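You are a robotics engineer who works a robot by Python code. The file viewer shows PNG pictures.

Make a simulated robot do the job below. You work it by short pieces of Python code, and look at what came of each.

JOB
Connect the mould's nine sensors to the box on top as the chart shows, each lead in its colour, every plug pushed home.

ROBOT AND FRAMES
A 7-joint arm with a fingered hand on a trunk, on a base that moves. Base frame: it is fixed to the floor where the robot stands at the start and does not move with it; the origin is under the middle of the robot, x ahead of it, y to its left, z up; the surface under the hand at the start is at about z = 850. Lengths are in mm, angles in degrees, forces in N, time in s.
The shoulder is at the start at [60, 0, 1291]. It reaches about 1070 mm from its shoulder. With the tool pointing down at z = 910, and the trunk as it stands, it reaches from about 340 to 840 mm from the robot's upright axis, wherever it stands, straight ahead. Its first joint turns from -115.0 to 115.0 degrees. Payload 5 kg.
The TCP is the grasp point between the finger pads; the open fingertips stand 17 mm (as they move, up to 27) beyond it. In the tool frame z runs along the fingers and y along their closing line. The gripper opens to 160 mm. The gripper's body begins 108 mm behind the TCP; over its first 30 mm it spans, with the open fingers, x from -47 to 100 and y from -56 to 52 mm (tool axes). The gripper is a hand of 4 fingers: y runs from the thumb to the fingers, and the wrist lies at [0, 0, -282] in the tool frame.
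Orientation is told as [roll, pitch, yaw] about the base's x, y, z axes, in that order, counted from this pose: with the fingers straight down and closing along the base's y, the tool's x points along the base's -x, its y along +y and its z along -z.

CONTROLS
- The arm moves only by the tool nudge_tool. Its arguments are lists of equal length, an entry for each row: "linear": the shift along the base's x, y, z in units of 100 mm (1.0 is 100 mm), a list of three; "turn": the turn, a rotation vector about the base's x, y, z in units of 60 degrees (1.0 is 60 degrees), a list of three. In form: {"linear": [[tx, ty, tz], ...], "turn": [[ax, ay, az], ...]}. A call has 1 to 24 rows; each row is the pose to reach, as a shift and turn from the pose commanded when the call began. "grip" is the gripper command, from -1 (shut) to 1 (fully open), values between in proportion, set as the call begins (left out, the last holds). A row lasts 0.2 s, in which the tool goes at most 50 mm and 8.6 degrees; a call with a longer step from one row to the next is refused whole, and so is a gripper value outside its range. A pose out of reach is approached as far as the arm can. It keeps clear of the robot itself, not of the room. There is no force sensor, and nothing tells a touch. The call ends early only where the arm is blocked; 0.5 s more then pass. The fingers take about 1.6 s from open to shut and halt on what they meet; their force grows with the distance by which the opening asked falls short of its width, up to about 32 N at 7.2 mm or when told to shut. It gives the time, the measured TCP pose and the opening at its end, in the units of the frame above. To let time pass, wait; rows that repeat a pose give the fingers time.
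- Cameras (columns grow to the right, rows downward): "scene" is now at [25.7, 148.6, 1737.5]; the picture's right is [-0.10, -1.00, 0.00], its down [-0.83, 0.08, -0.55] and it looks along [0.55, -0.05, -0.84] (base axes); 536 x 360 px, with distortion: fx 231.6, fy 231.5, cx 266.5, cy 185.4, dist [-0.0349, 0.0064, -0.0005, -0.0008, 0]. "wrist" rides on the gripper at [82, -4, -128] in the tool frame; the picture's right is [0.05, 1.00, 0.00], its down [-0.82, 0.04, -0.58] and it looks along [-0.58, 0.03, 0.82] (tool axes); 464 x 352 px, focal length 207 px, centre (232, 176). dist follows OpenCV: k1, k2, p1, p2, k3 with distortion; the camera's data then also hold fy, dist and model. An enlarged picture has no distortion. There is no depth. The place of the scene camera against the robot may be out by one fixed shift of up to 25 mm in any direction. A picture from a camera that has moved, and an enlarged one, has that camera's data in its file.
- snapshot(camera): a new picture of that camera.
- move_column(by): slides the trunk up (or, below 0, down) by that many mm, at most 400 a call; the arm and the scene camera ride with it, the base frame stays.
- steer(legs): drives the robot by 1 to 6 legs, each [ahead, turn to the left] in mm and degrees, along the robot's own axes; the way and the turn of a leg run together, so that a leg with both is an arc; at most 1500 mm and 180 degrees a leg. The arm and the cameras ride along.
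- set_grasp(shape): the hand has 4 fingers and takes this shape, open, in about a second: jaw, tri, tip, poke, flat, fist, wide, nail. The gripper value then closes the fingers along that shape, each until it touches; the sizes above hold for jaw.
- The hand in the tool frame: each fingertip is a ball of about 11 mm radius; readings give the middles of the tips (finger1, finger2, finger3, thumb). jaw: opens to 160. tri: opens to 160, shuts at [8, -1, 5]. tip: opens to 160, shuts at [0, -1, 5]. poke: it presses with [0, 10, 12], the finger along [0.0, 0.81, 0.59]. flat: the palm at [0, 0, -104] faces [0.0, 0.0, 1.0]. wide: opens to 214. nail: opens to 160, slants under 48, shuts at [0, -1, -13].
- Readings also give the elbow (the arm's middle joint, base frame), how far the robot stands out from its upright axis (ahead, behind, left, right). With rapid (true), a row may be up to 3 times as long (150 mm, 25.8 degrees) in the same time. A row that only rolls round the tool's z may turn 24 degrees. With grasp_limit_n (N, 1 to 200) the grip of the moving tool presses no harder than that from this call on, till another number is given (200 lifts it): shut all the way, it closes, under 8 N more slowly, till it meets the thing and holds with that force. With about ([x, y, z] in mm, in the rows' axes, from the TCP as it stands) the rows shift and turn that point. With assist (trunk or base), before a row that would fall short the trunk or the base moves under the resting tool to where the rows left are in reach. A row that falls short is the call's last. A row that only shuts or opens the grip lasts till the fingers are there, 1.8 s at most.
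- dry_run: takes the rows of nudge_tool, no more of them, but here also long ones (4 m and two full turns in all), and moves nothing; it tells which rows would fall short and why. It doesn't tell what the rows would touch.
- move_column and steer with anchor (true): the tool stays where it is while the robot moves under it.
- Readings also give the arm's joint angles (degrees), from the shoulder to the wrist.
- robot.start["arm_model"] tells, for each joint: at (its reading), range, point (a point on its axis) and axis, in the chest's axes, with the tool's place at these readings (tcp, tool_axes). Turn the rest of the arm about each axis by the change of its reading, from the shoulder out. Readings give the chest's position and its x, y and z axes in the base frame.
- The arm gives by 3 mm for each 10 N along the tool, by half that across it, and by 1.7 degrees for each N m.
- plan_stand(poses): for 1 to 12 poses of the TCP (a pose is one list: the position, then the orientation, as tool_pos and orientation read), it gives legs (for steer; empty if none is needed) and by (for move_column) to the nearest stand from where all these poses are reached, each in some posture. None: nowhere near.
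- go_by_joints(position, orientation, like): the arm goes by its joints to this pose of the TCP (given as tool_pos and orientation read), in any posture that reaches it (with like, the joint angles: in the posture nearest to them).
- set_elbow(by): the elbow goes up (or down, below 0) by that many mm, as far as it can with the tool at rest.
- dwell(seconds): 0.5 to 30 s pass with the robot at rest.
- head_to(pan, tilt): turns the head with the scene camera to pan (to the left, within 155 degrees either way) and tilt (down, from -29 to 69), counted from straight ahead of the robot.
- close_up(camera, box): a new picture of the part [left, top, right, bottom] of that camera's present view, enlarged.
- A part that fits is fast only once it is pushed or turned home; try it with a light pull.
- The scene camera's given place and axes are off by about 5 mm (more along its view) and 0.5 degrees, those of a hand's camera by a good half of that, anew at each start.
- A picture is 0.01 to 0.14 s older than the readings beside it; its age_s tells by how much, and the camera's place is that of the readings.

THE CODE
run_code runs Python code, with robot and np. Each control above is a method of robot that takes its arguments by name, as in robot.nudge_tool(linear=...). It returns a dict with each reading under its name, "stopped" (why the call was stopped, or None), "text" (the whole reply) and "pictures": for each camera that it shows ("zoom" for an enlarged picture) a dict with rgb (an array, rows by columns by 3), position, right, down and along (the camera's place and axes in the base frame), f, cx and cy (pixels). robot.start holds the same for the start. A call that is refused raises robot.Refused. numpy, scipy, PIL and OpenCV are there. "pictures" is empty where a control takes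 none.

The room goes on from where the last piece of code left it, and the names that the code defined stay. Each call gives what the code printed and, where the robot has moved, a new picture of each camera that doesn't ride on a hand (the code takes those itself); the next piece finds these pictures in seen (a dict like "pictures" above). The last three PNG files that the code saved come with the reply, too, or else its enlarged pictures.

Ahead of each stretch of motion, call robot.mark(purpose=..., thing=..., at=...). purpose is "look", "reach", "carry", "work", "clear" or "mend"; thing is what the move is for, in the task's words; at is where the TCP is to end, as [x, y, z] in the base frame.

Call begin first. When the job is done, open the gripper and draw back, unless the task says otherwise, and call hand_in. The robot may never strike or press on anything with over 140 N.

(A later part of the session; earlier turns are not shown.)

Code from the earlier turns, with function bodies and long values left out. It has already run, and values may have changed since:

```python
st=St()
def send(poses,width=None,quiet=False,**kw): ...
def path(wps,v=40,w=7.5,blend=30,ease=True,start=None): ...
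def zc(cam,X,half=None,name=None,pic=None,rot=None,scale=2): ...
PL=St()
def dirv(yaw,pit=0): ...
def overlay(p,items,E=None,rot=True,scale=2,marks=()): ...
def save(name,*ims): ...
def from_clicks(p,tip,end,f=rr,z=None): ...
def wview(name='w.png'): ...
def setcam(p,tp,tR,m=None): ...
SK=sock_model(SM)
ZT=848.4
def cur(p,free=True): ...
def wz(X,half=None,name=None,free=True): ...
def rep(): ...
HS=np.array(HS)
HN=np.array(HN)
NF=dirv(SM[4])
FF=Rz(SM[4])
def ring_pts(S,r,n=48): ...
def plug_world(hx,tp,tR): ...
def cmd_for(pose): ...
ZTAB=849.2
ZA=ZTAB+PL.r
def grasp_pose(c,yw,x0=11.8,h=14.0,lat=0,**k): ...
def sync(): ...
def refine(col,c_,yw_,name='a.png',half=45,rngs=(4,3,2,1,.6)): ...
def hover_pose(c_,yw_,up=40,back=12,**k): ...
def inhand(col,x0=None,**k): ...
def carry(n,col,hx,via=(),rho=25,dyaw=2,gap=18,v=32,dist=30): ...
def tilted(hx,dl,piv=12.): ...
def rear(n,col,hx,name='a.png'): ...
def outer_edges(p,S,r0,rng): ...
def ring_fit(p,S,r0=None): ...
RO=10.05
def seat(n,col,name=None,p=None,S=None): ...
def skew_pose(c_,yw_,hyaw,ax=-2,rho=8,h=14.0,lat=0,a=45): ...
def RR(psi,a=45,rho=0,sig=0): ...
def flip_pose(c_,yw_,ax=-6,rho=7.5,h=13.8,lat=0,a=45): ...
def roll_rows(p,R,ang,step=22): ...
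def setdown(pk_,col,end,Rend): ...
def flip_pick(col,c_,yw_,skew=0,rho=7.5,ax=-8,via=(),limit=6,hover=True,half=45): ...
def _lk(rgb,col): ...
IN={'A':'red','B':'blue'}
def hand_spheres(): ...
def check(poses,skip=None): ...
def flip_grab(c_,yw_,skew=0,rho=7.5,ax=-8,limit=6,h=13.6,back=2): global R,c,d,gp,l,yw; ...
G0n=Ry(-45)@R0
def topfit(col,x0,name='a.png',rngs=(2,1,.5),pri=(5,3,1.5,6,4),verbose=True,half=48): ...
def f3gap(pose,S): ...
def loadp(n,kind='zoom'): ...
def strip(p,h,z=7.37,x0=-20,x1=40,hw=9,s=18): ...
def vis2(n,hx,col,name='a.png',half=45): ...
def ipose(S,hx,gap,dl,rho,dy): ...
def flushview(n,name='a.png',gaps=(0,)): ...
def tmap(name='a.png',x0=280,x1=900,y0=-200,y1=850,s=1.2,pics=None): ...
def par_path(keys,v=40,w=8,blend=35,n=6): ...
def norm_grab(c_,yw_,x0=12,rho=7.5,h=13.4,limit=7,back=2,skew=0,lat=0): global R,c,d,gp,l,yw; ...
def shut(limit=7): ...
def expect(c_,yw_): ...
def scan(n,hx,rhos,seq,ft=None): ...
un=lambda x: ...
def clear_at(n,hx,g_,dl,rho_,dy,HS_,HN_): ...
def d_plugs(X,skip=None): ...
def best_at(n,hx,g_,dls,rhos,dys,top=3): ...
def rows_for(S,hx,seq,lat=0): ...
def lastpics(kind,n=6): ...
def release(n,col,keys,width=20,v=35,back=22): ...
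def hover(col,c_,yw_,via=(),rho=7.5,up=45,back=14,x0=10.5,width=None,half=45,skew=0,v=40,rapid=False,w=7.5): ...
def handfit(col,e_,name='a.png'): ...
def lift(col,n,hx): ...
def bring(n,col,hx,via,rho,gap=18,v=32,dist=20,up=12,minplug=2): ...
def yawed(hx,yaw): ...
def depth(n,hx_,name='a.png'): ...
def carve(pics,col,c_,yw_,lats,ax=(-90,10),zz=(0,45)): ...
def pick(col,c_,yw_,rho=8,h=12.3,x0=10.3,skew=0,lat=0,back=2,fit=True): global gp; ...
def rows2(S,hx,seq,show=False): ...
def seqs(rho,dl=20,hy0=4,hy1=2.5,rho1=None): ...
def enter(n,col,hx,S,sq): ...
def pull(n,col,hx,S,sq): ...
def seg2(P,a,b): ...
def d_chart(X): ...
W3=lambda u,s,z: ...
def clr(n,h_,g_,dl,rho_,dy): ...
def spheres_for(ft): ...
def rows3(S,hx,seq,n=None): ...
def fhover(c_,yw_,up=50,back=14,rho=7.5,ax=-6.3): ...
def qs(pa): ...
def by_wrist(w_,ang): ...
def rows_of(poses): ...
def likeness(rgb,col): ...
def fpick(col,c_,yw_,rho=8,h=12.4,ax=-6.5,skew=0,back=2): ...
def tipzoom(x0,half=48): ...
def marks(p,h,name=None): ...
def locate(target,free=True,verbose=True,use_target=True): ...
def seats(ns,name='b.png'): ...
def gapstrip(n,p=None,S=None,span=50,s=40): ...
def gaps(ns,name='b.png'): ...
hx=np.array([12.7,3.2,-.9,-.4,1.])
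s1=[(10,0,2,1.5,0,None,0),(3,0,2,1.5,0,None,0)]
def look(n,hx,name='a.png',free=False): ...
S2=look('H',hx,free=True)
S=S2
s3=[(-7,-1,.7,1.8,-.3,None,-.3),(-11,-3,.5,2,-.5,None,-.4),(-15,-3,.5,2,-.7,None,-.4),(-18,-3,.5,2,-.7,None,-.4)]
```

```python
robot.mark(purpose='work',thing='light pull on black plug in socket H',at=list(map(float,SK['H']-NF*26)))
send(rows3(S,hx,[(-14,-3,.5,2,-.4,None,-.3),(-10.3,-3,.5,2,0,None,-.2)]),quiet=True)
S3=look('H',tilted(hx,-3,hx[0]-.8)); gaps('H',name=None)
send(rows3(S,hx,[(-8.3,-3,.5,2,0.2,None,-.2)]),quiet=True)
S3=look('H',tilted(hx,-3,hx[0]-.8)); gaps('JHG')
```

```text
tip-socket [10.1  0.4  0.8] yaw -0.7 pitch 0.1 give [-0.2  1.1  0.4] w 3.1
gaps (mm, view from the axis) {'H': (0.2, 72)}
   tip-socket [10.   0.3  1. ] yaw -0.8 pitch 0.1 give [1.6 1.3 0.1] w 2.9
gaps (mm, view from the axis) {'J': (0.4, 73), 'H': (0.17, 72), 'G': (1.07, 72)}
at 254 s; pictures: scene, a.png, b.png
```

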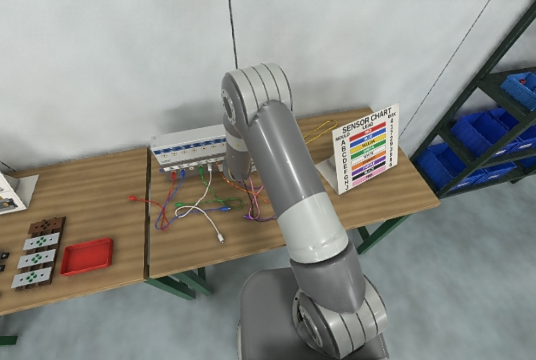

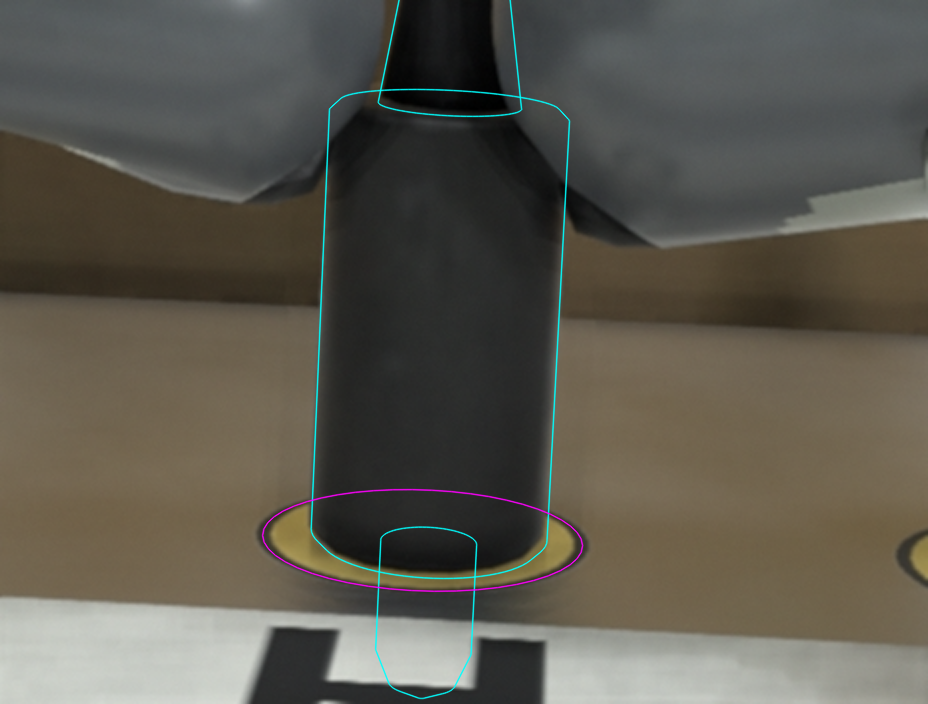

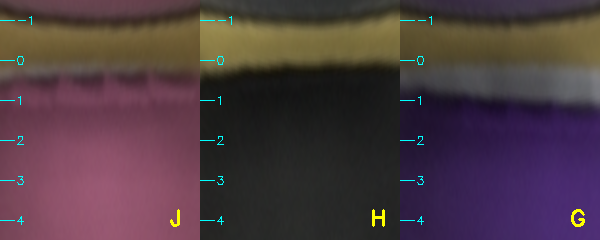

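```python
release('H','black',[((660,120,990),RR(-5,42,-3,180)),((650,0,1010),RR(-30,38,-6,180))],width=16,back=16)
pw=cur(wview())
def wmap(name='a.png',**k):
    p0=robot.snapshot(camera='wrist')['pictures']['wrist']; pics=[cur(robot.close_up(camera='wrist',box=[x,y,x+180,y+136.5])['pictures']['zoom']) for x in(0,142,284) for y in(0,108,215)]
    tmap(name,pics=pics,**k)
tmap('b.png',x0=330,x1=900,y0=-250,y1=450,s=1.6)
```

```text
clearance {'table': (52.2, 'f3', 0), 'mould': (26.4, 'f2', 0), 'chart': (76.0, 'f1', 8), 'plugs': (1.7, 'th', 0)} rows 9 | every row is in reach
t 257.8 pos [649.0, 0.3, 1011.3] ori [7.2, 37.6, 154.7] w 15.9 stopped None
  cmd [ 650.    0. 1010.] [  7.6  37.8 154.7] tips [[29.7, 124.1, -15.0], [-0.1, 18.9, -10.3], [-29.5, 124.0, -14.0], [-0.2, -20.2, -14.4]] q [-38.3, 41.4, -29.1, 118.6, 99.9, -14.4, 42.0] elb [291.9, 158.7, 1559.6] chest [0.4, -0.4, 1290.6]
at 258 s; pictures: scene, w.png, b.png
```

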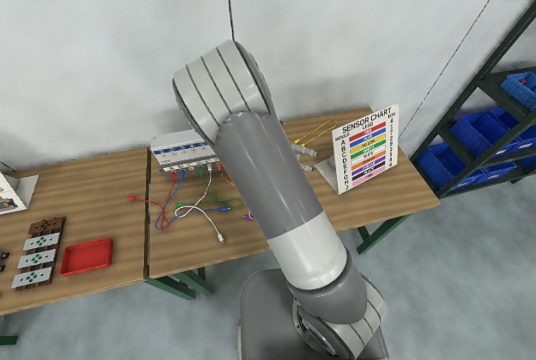

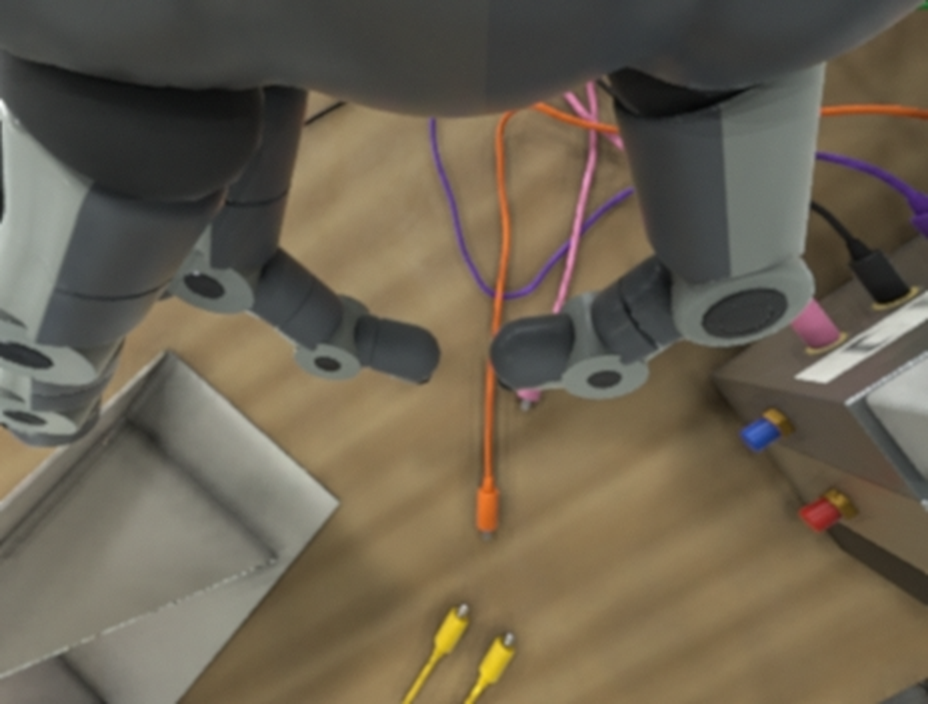

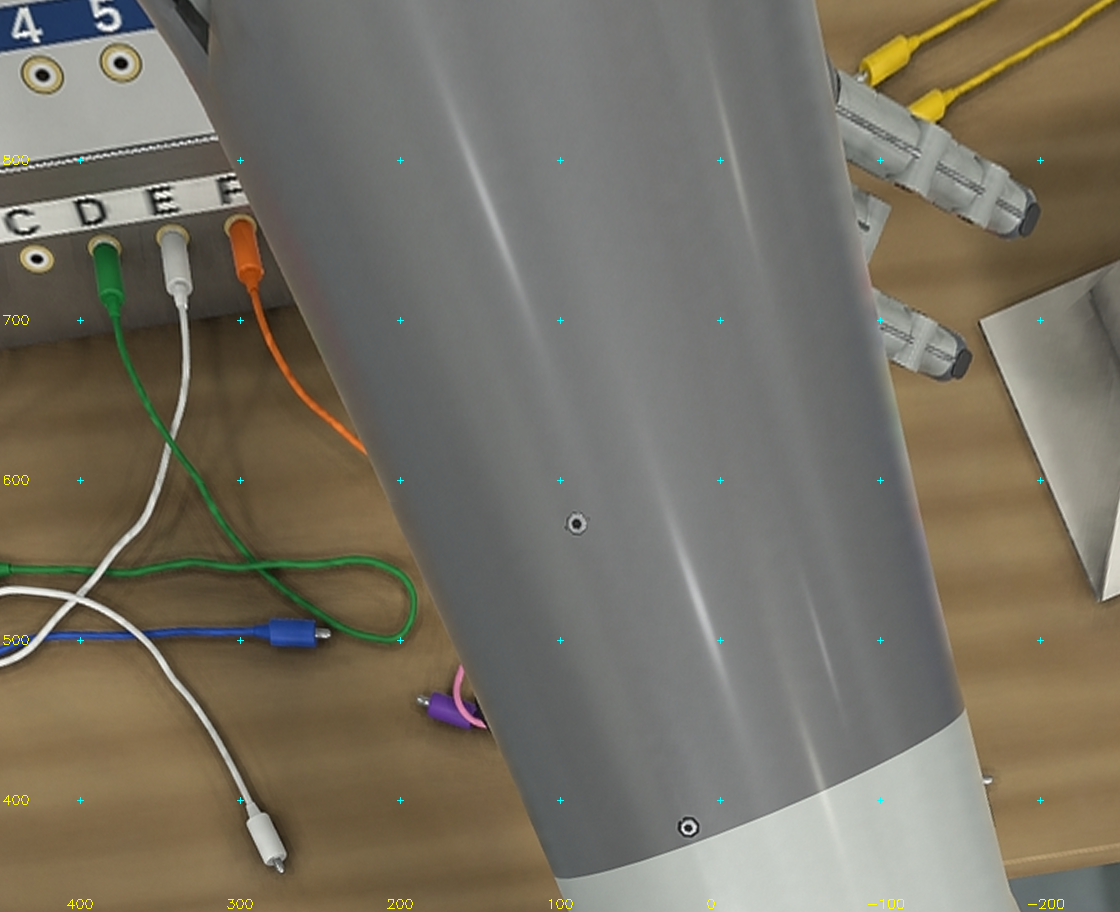

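```python
wmap('b.png',x0=400,x1=920,y0=-260,y1=260,s=1.8)
c0,y0=from_clicks(pw,(503,648),(487,680)); cy1,yy1=refine('yellow',c0,y0,name='a.png',half=50)
c0,y0=from_clicks(pw,(458,617),(443,647)); cy2,yy2=refine('yellow',c0,y0,name=None,half=50)
def rev_pose(c_,yw_,a=38,rho=8,h=12.4,ax=-6.5,skew=0):
    hd=yw_-180; return flip_pose(c_+dirv(hd)*ax,hd+skew,ax=0,rho=rho,h=h,a=a)
for a_ in(45,38,30):
    g=rev_pose(cy1,yy1,a=a_); hp_=(g[0]+[0,0,45]-dirv(yy1-180)*10,g[1])
    pa=path([((780,-60,970),RR(-45,a_,-7,180)),hp_]); print(a_); b=check(pa+[g])
```

```text
yellow at [ 857.3 -102.1  856.6] 123.4 moved [4.4 0.1 0. ] res 0.42 94 | free [2.8 1.1 3.8] 123.5 0.23
yellow at [ 824.2 -124.   856.6] 123.3 moved [ 2.1 -0.2  0. ] res 0.41 95 | free [3.  0.7 4.1] 123.3 0.24
45
clearance {'table': (2.5, 'th', 8), 'mould': (-17.9, 'wrist', 8), 'chart': (21.5, 'f3', 8), 'plugs': (97.5, 'arm', 8)} rows 9 | every row is in reach
38
clearance {'table': (2.7, 'th', 8), 'mould': (9.5, 'wrist', 8), 'chart': (23.2, 'f3', 8), 'plugs': (126.6, 'wrist', 8)} rows 9 | every row is in reach
30
clearance {'table': (2.8, 'th', 8), 'mould': (41.5, 'arm', 8), 'chart': (25.4, 'f3', 8), 'plugs': (134.9, 'th', 1)} rows 9 | every row is in reach
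at 258 s; pictures: scene, b.png, a.png
```

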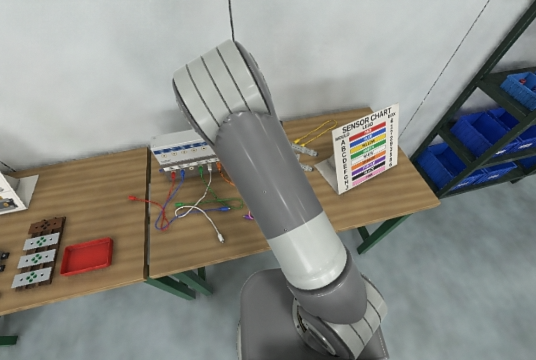

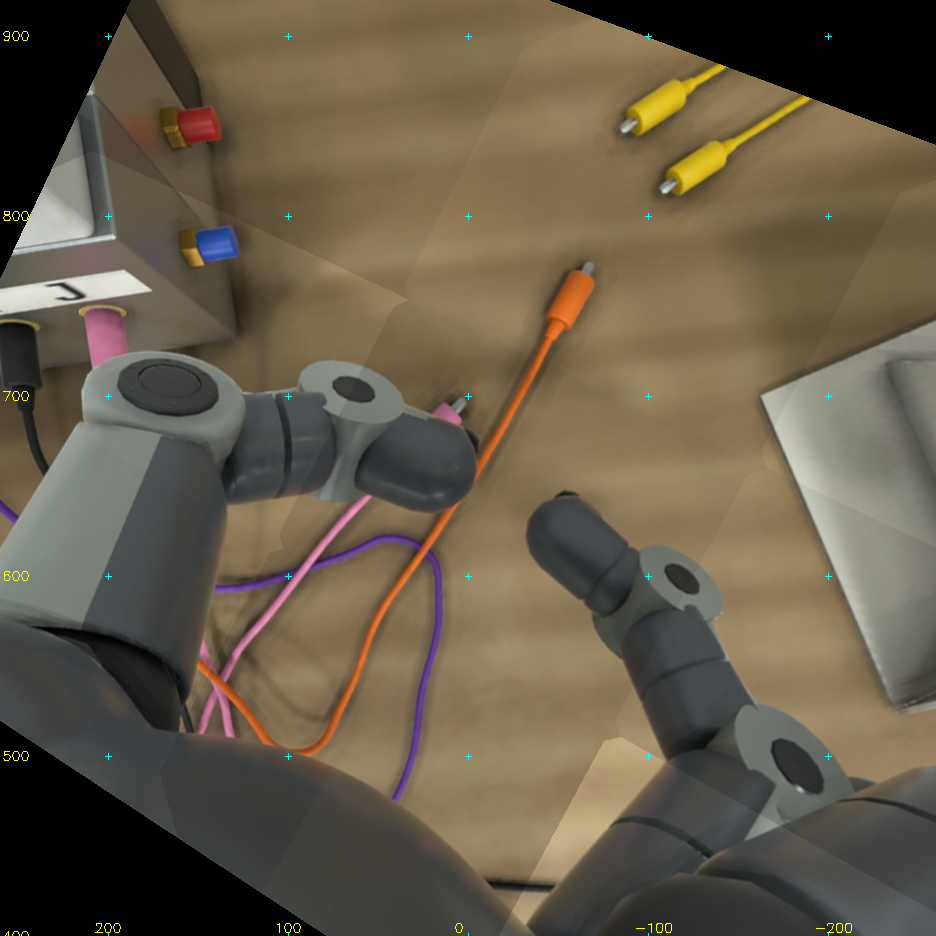

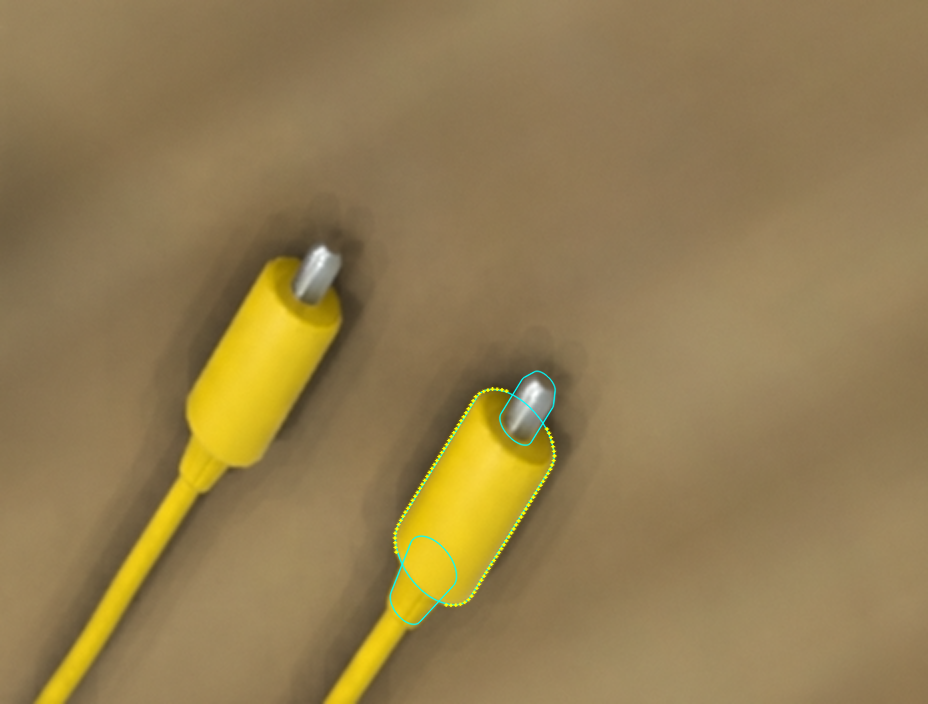

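```python
def rev_pose(c_,yw_,a=38,rho=7,h=13.2,ax=-8.2,skew=6):
    hd=yw_-180; return flip_pose(c_+dirv(hd)*ax,hd+skew,ax=0,rho=rho,h=h,a=a)
g=rev_pose(cy1,yy1); hp_=(g[0]+[0,0,42]-dirv(yy1-180)*8,g[1])
pa=path([((790,-55,965),RR(-42,38,-7,180)),hp_],v=40); b=check(pa+[g]); assert b['ok'] and b['mould'][0]>15 and b['chart'][0]>10
robot.mark(purpose='reach',thing='yellow plug',at=list(map(float,g[0])))
send(pa,width=22,quiet=True); wview(); cy1,yy1=refine('yellow',cy1,yy1)
```

```text
clearance {'table': (3.4, 'th', 8), 'mould': (16.4, 'wrist', 8), 'chart': (19.4, 'f3', 8), 'plugs': (129.9, 'palm', 8)} rows 9 | every row is in reach
yellow at [ 858.7 -101.3  856.6] 123.5 moved [-0.  -1.6  0. ] res 0.54 86 | free [ 0.4 -0.4  3.6] 123.5 0.21
at 260 s; pictures: scene, w.png, a.png
```

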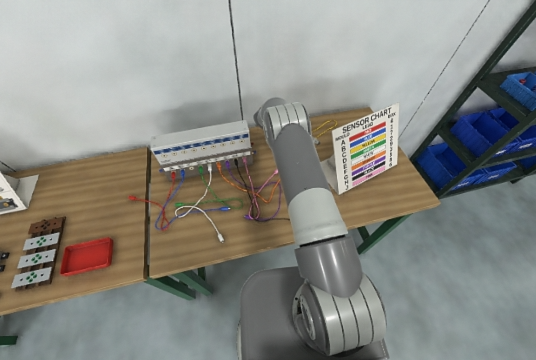

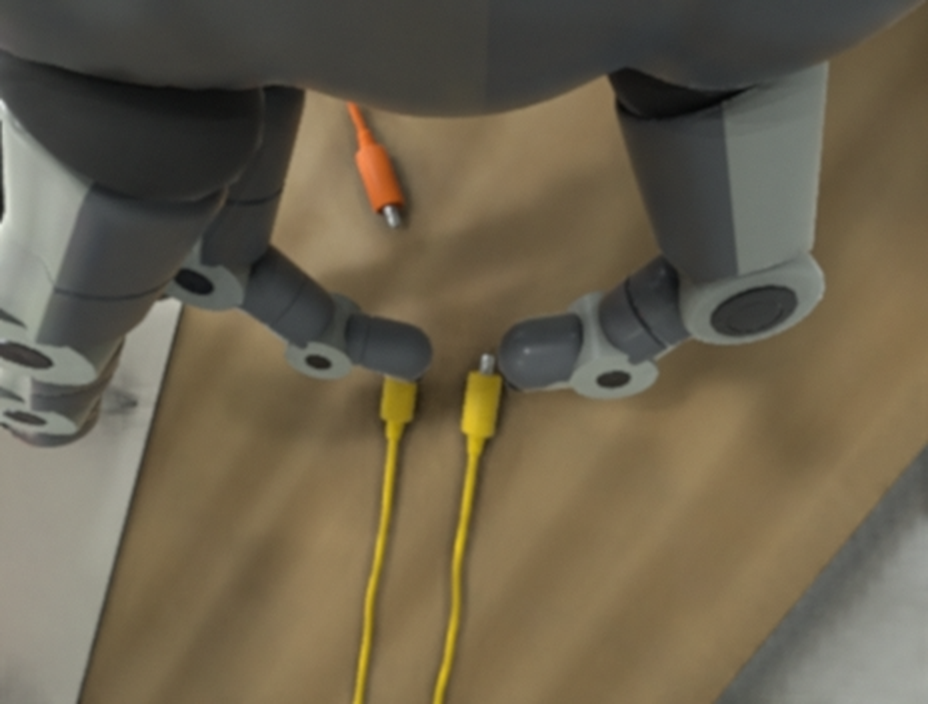

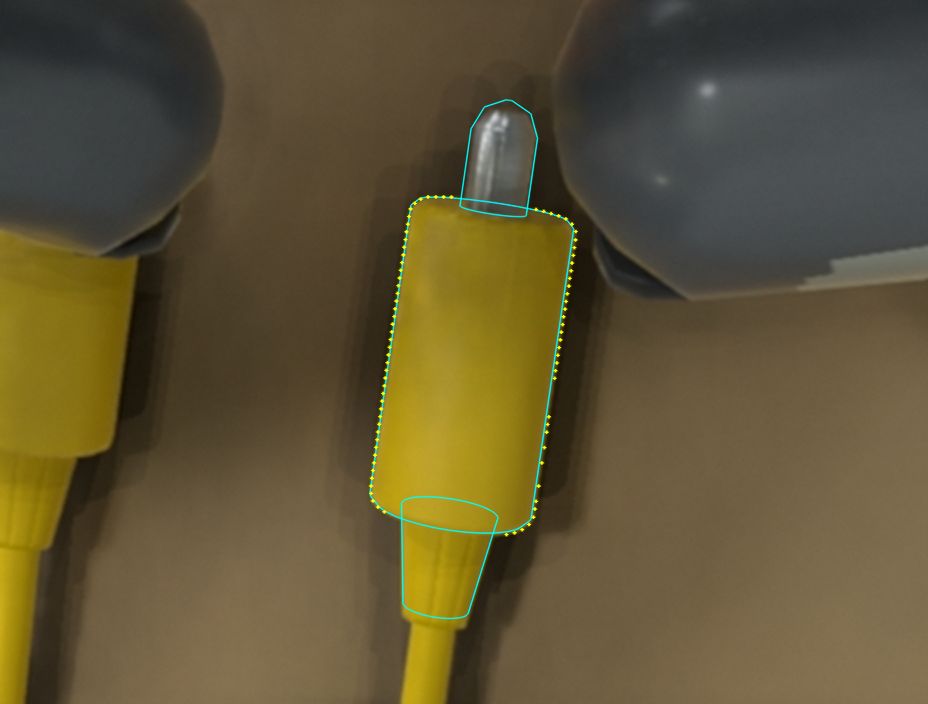

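```python
sync(); yw=yy1-180; d=dirv(yw); l=dirv(yw+90); c=np.r_[cy1[:2],ZT]
gp,R=cmd_for(rev_pose(cy1,yy1,ax=-7.2,h=13.0,skew=5))
pa=path([(gp-d*2+[0,0,13],R)],v=18,w=6,ease=False)+[(gp-d+[0,0,4],R),(gp+[0,0,.6],R),(gp,R)]; b=check(pa); assert b['mould'][0]>8 and b['chart'][0]>8
send(pa,quiet=True); rep(); wz(st.p+d*3,half=60,free=False,name='a.png'); shut(8)
```

```text
clearance {'table': (1.9, 'th', 4), 'mould': (15.1, 'wrist', 2), 'chart': (20.7, 'f3', 4), 'plugs': (129.4, 'palm', 4)} rows 5 | every row is in reach
off [0.2 0.6 0.9] rot [0.03, 0.02, 0.1]
tips [[15.8, -120.9, 52.5], [-14.7, -23.5, 19.4], [-29.6, -129.5, 15.5], [-20.2, 21.3, 15.1]]
off [ 0.2 -0.9  4.9] rot [-0.87, 0.04, 0.13]
tips [[22.9, -105.1, 44.3], [-15.7, -17.0, 21.6], [-24.3, -119.5, 10.7], [-19.4, 13.2, 19.1]]
w 6.7
at 263 s; pictures: scene, a.png, b.png
```

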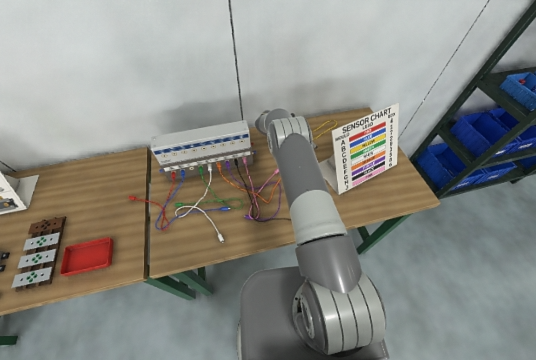

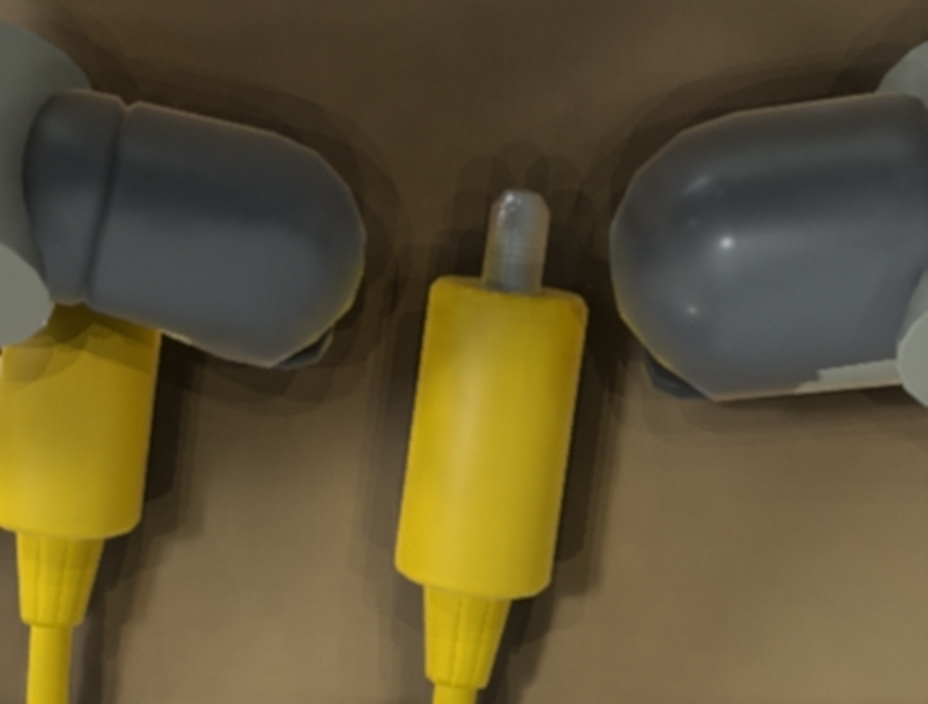

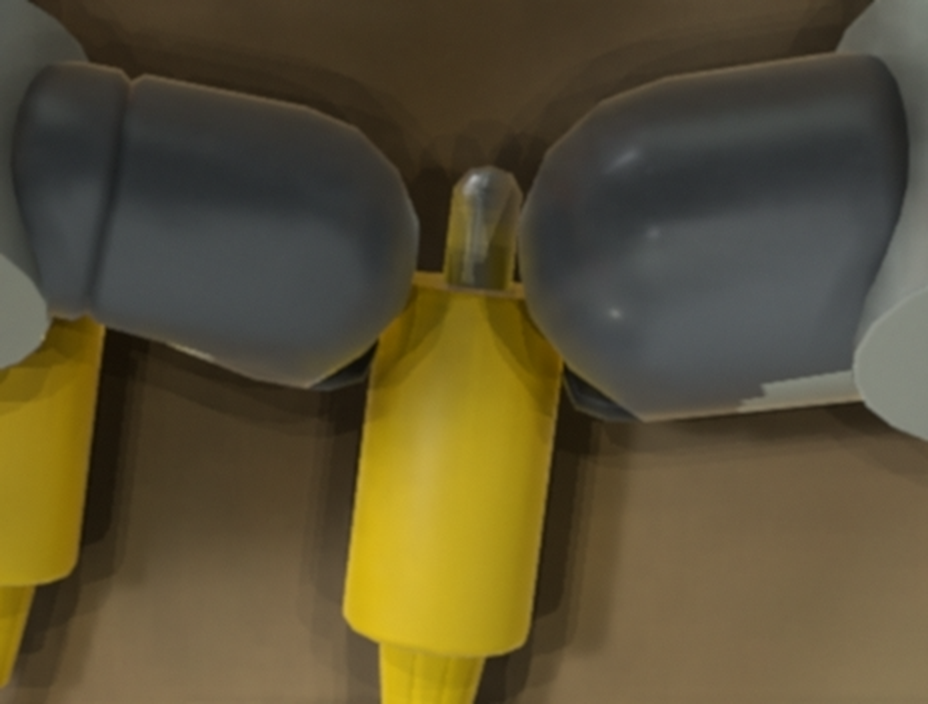

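```python
P=np.array([535,-35,ZA]); Rs_=rev_pose(P,80,ax=-7.2,h=16.5,skew=3,rho=11)
robot.mark(purpose='carry',thing='yellow plug to a place where it can be gripped from behind',at=list(map(float,Rs_[0])))
send([(gp+[0,0,9],R),(gp+[0,0,18]-d*3,R),(gp+[0,0,32]-d*10,R)],width=0,grasp_limit_n=11,quiet=True); print(st.last['width']); wz(st.p+d*3,half=60,name='a.png')
keys=[(st.p,(yw+5,38,-7,180)),((815,-45,935),(-52,36,-8,180)),((730,15,960),(-62,30,-8,180)),((620,10,945),(-85,32,-10,180)),(Rs_[0]+[4,6,30],(-97,38,-11,180))]
pa=par_path(keys,v=36,w=7); b=check(pa+[Rs_])
```

```text
4.6
clearance {'table': (5.0, 'f3', 13), 'mould': (-14.4, 'palm', 5), 'chart': (45.6, 'f3', 0), 'plugs': (102.2, 'palm', 13)} rows 14 | every row is in reach
at 264 s; pictures: scene, a.png
```

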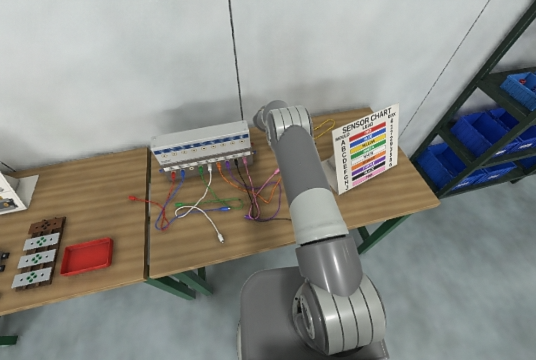

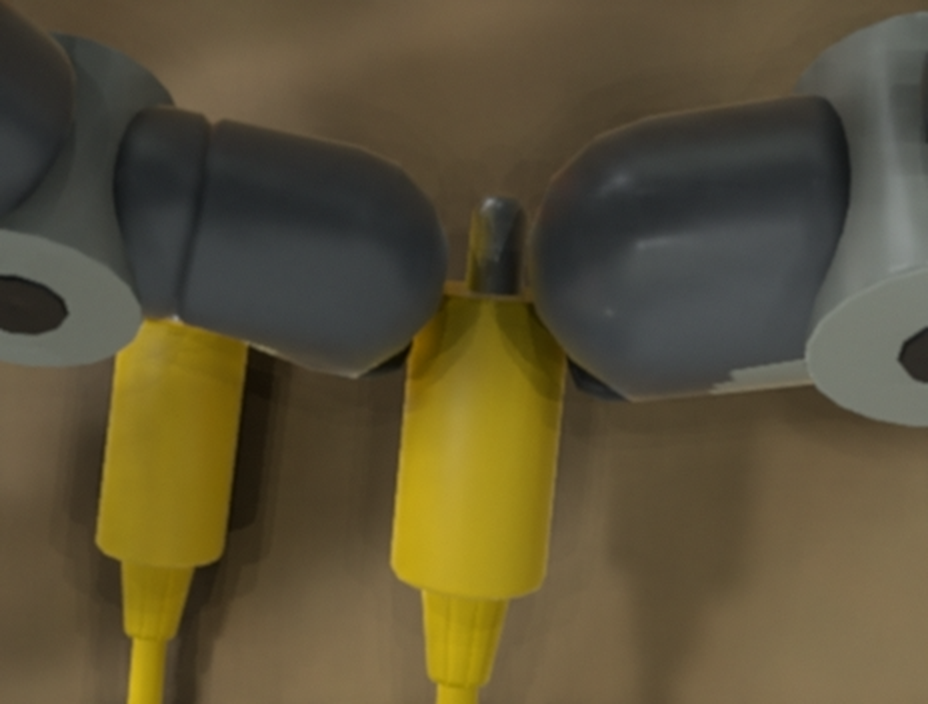

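```python
keys=[(st.p,(yw+5,38,-7,180)),((805,-62,925),(-45,37,-8,180)),((715,-35,945),(-42,34,-8,180)),((610,-20,935),(-68,35,-10,180)),(Rs_[0]+[6,2,26],(-95,38,-11,180))]
pa=par_path(keys,v=36,w=7.5)+[(Rs_[0]+[1,0,12],Rs_[1]),(Rs_[0]+[0,0,4],Rs_[1]),Rs_]; b=check(pa)
if b['ok'] and b['mould'][0]>12 and b['chart'][0]>15:
    send(pa); wview(); tmap('a.png',x0=330,x1=1000,y0=-350,y1=300,s=1.6)
```

```text
clearance {'table': (5.0, 'f3', 15), 'mould': (13.5, 'arm', 0), 'chart': (43.2, 'f3', 0), 'plugs': (102.2, 'palm', 15)} rows 16 | every row is in reach
t 267.9 pos [533.0, -25.8, 861.1] ori [14.0, 37.4, 91.5] w 4.6 stopped None
  cmd [533.2 -25.4 860.6] [13.9 37.2 91.5] tips [[30.4, 95.2, 4.3], [0.8, 13.1, -10.9], [-30.2, 107.9, -2.1], [0.0, -17.0, -14.0]] q [-8.4, 64.4, 8.2, 93.1, 152.1, -69.8, 74.1] elb [421.4, 59.6, 1424.7] chest [-0.6, 1.0, 1290.8]
at 271 s; pictures: scene, w.png, a.png
```

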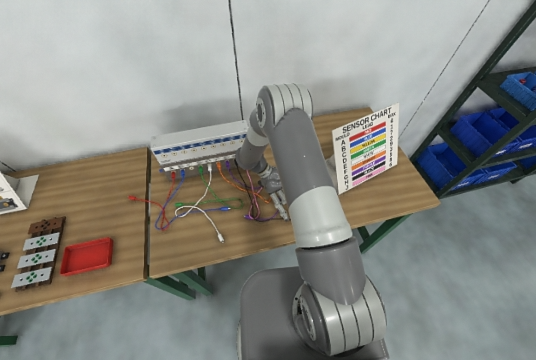

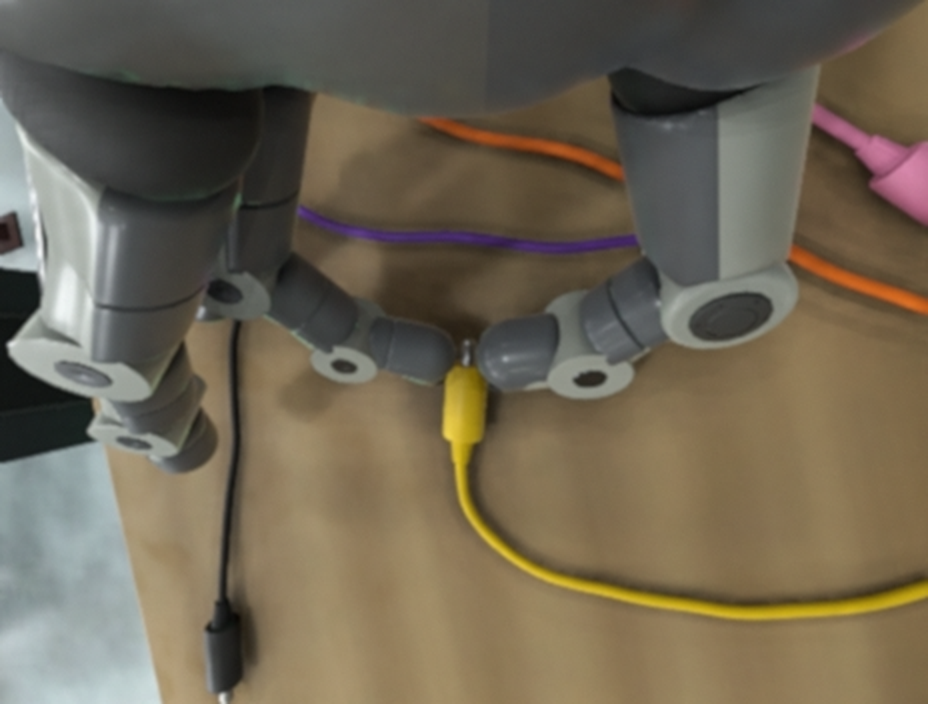

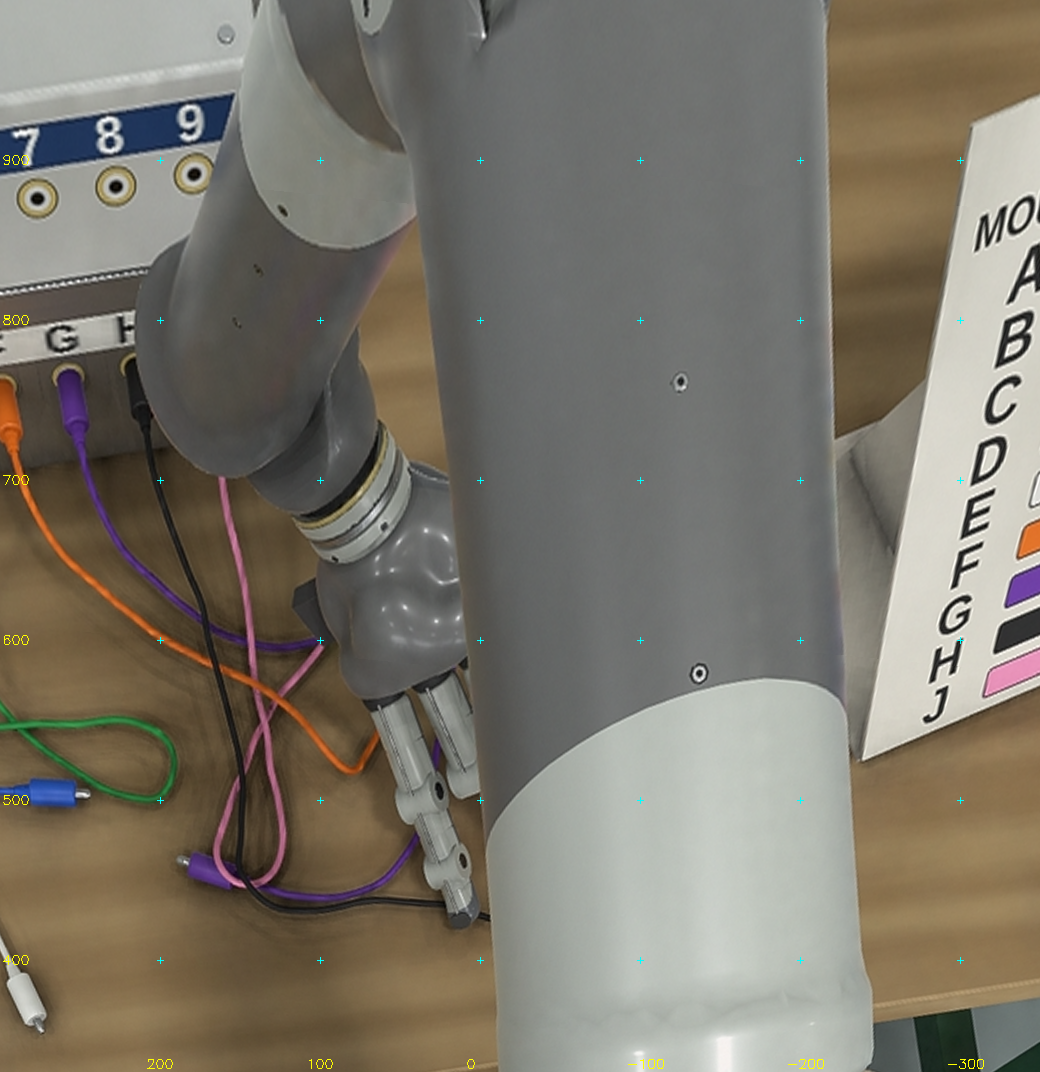

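```python
print(np.abs(RR(83,-38,11,0)-st.R).max())
hp_=hover_pose(P,80,up=42,back=10,x0=10.3,gam=0,rho=10)
robot.mark(purpose='reach',thing='yellow plug, from behind',at=list(map(float,grasp_pose(P,80,x0=10.3,gam=0,rho=10)[0])))
send([(st.p,st.R)],width=21,quiet=True)
keys=[(st.p,(83,-38,11,0)),(st.p+[0,0,22],(83,-34,11,0)),(st.p+[0,-12,48],(82,5,10,0)),(hp_[0],(80,45,10,0))]
pa=par_path(keys,v=25,w=8,blend=12); b=check(pa); assert b['ok'] and b['chart'][0]>10
send(pa,quiet=True); G0=G0n; pw=cur(wview()); cy,yy=refine('yellow',P,80,half=60,rngs=(6,4,3,2,1,.6))
```

```text
3.191891195797325e-16
clearance {'table': (12.2, 'th', 0), 'mould': (74.0, 'arm', 0), 'chart': (16.0, 'palm', 11), 'plugs': (106.7, 'palm', 0)} rows 12 | every row is in reach
yellow at [533.5 -38.5 856.6] 105.0 moved [-3.7  0.9  0. ] res 0.27 98 | free [-0.2 -0.   0.1] 105.0 0.25
at 276 s; pictures: scene, w.png, a.png
```

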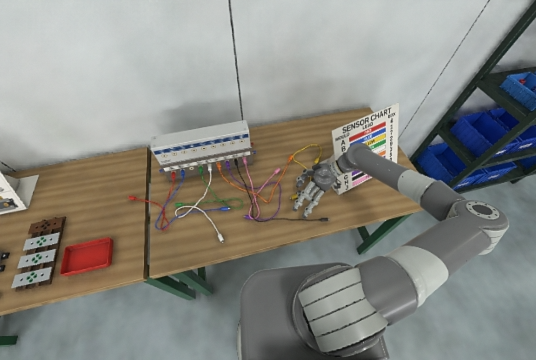

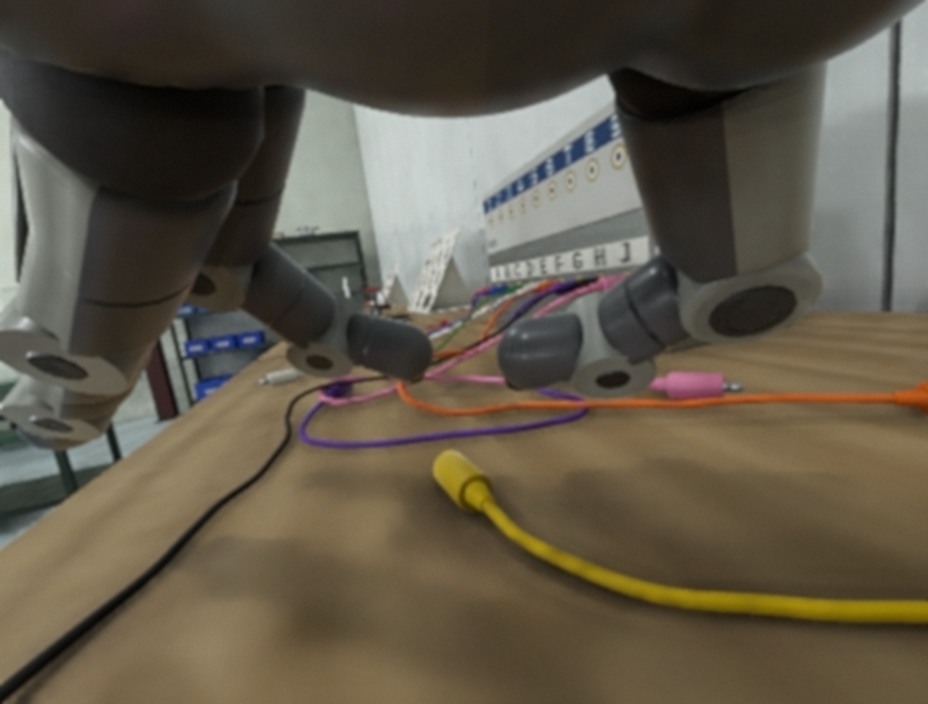

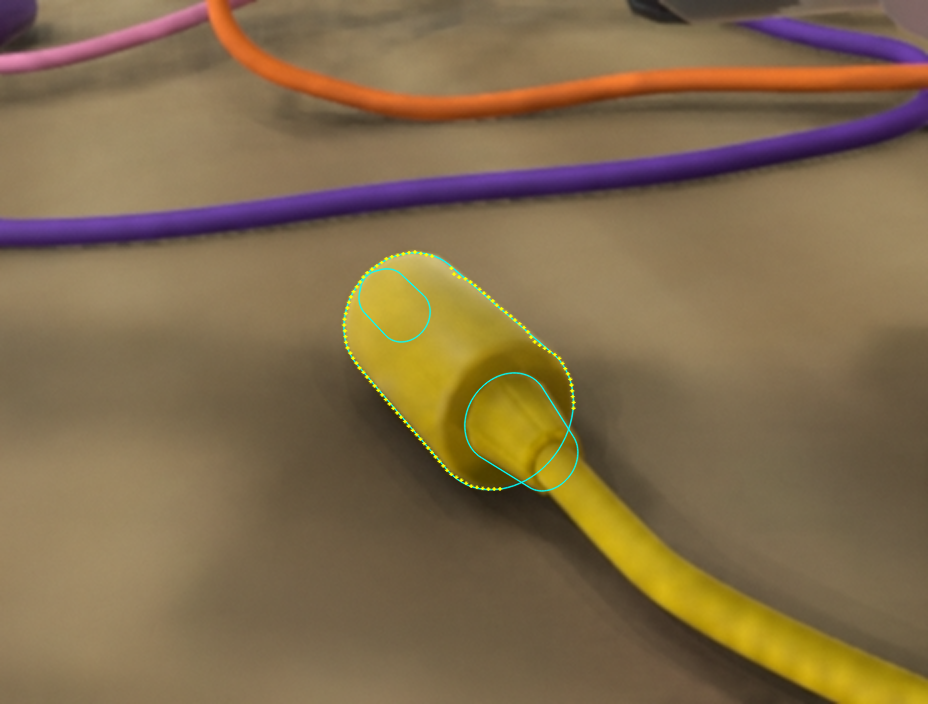

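```python
print(st.last['joint angles'],st.last['elbow'])
for sk in(0,-6,-10):
    g=grasp_pose(cy,yy+sk,x0=10.3,gam=0,rho=9); hp_=hover_pose(cy,yy+sk,up=15,back=2,x0=10.3,gam=0,rho=9); print(sk); b=check(path([hp_],v=18,w=6)+[g])
print(HS[np.isin(HN,['palm','cam','wrist'])].round(0).tolist())
tmap('a.png',x0=330,x1=1000,y0=-350,y1=300,s=1.6)
```

```text
[75.4, 93.8, 67.0, 97.8, 151.7, -67.1, 32.3] [195.0, -359.9, 1248.6]
0
clearance {'table': (3.4, 'th', 6), 'mould': (206.1, 'th', 6), 'chart': (-38.7, 'wrist', 6), 'plugs': (224.2, 'th', 6)} rows 7 | every row is in reach
-6
clearance {'table': (3.4, 'th', 5), 'mould': (214.8, 'th', 5), 'chart': (-25.0, 'wrist', 5), 'plugs': (231.5, 'th', 4)} rows 6 | every row is in reach
-10
clearance {'table': (3.4, 'th', 4), 'mould': (220.8, 'th', 4), 'chart': (-14.8, 'wrist', 4), 'plugs': (235.3, 'th', 3)} rows 5 | every row is in reach
[[-25.0, -32.0, -128.0, 25.0], [-25.0, -32.0, -160.0, 25.0], [-25.0, 0.0, -128.0, 25.0], [-25.0, 0.0, -160.0, 25.0], [-25.0, 32.0, -128.0, 25.0], [-25.0, 32.0, -160.0, 25.0], [25.0, -32.0, -128.0, 25.0], [25.0, -32.0, -160.0, 25.0], [25.0, 0.0, -128.0, 25.0], [25.0, 0.0, -160.0, 25.0], [25.0, 32.0, -128.0, 25.0], [25.0, 32.0, -160.0, 25.0], [-52.0, -4.0, -145.0, 18.0], [86.0, -4.0, -124.0, 20.0], [60.0, -4.0, -135.0, 15.0], [0.0, 0.0, -190.0, 52.0], [0.0, 0.0, -227.0, 52.0], [0.0, 0.0, -263.0, 52.0], [0.0, 0.0, -300.0, 52.0]]
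at 276 s; pictures: scene, a.png
```

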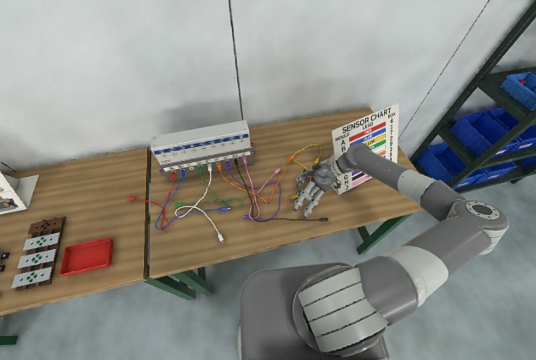

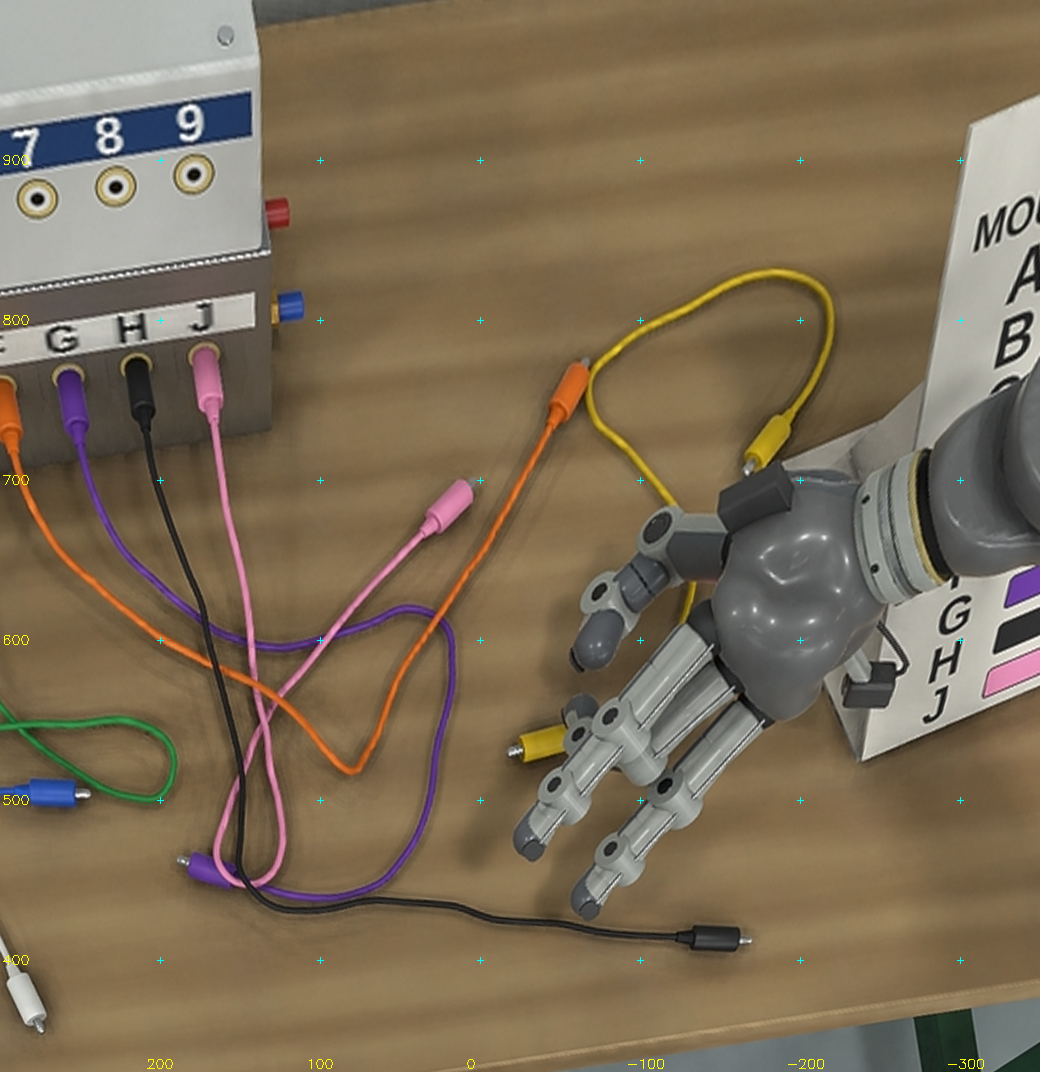

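```python
HS_,HN_=hand_spheres()
for a_ in(45,41,38,35):
    out=[]
    for sk,rho_ in((-8,5),(-8,7),(-12,5),(-12,7),(-16,5),(-16,7)):
        p_,R_=skew_pose(cy,yy,yy+sk,ax=-7.5,rho=rho_,h=12.4+(45-a_)*.12,a=a_); X=p_+HS_[:,:3]@R_.T; dd=d_chart(X)-HS_[:,3]; f1=(p_+R_@st.last['fingertips'][0])[2]-11-ZTAB
        out.append('%d/%d: %.0f %s f1 %.0f'%(sk,rho_,dd.min(),HN_[dd.argmin()],f1))
    print(a_,out)
```

```text
45 ['-8/5: -12 wrist f1 -7', '-8/7: -17 wrist f1 -2', '-12/5: -3 wrist f1 -7', '-12/7: -7 wrist f1 -2', '-16/5: 6 wrist f1 -7', '-16/7: 2 wrist f1 -2']
41 ['-8/5: -6 wrist f1 -5', '-8/7: -11 wrist f1 -0', '-12/5: 3 wrist f1 -5', '-12/7: -2 wrist f1 -0', '-16/5: 12 wrist f1 -5', '-16/7: 7 wrist f1 -0']
38 ['-8/5: 0 wrist f1 -4', '-8/7: -5 wrist f1 1', '-12/5: 8 wrist f1 -4', '-12/7: 3 wrist f1 1', '-16/5: 17 wrist f1 -4', '-16/7: 11 wrist f1 1']
35 ['-8/5: 7 wrist f1 -2', '-8/7: 2 wrist f1 3', '-12/5: 14 wrist f1 -2', '-12/7: 9 wrist f1 3', '-16/5: 21 cam f1 -2', '-16/7: 16 wrist f1 3']
at 276 s; pictures: none, as the robot has not moved
```

```python
sync(); yw=yy-15; d=dirv(yw); l=dirv(yw+90); c=np.r_[cy[:2],ZT]
gp,R=cmd_for(skew_pose(cy,yy,yw,ax=-6.2,rho=7,h=12.8,a=39))
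pa=path([(gp-d*2+[0,0,13],R)],v=16,w=5,ease=False)+[(gp-d+[0,0,4],R),(gp+[0,0,.6],R),(gp,R)]; b=check(pa)
if b['chart'][0]>5 and b['ok']:
    send(pa,quiet=True); rep(); e_=expect(cy,yy); x=handfit('yellow',e_); print(st.last['elbow'])
```

```text
clearance {'table': (1.0, 'f1', 5), 'mould': (221.8, 'th', 4), 'chart': (7.7, 'wrist', 5), 'plugs': (235.6, 'th', 2)} rows 6 | every row is in reach
off [0.3 0.2 1.5] rot [0.23, 0.02, 0.04]
tips [[-39.2, 124.6, 13.8], [-14.8, 21.7, 19.8], [7.2, 120.2, 51.6], [-16.0, -22.2, 15.2]]
before closing: expected [ 7.1 -2.   1.6 14.8  3.9] seen [ 7.9 -2.   1.7 14.8  4. ] 0.21 92
[225.5, -350.3, 1243.9]
at 277 s; pictures: scene, a.png
```

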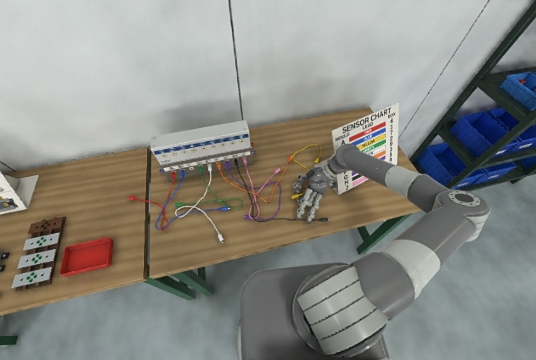

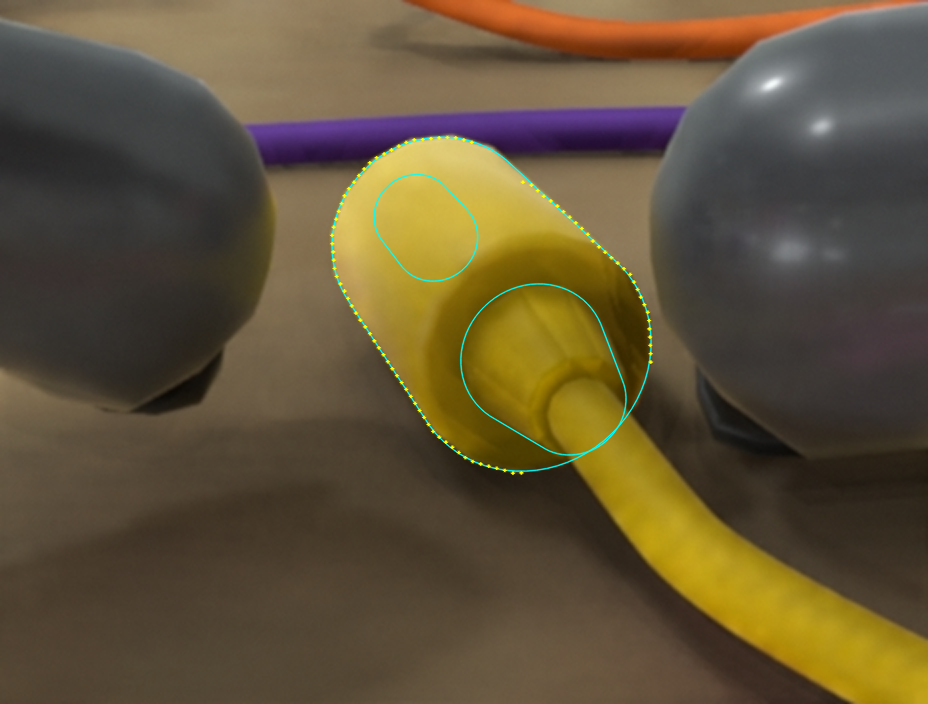

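```python
gp=gp-d*3.0
shut(7); hx=inhand('yellow',[11,-3,0,6,4],name='a.png',rngs=(2.5,1.2,.6,.4))
```

```text
off [-1.2  0.2  2.1] rot [0.09, 0.17, 0.03]
tips [[-42.9, 124.1, 12.2], [-19.8, 13.4, 18.2], [4.2, 118.7, 49.6], [-20.7, -17.5, 16.8]]
w 8.1
in hand [13.91, -1.02, 1.73, 10.98, 4.56] sd [0.43, 0.04, 0.08, 0.2, 0.14] res 0.15 38 18 31
at 279 s; pictures: scene, b.png, a.png
```

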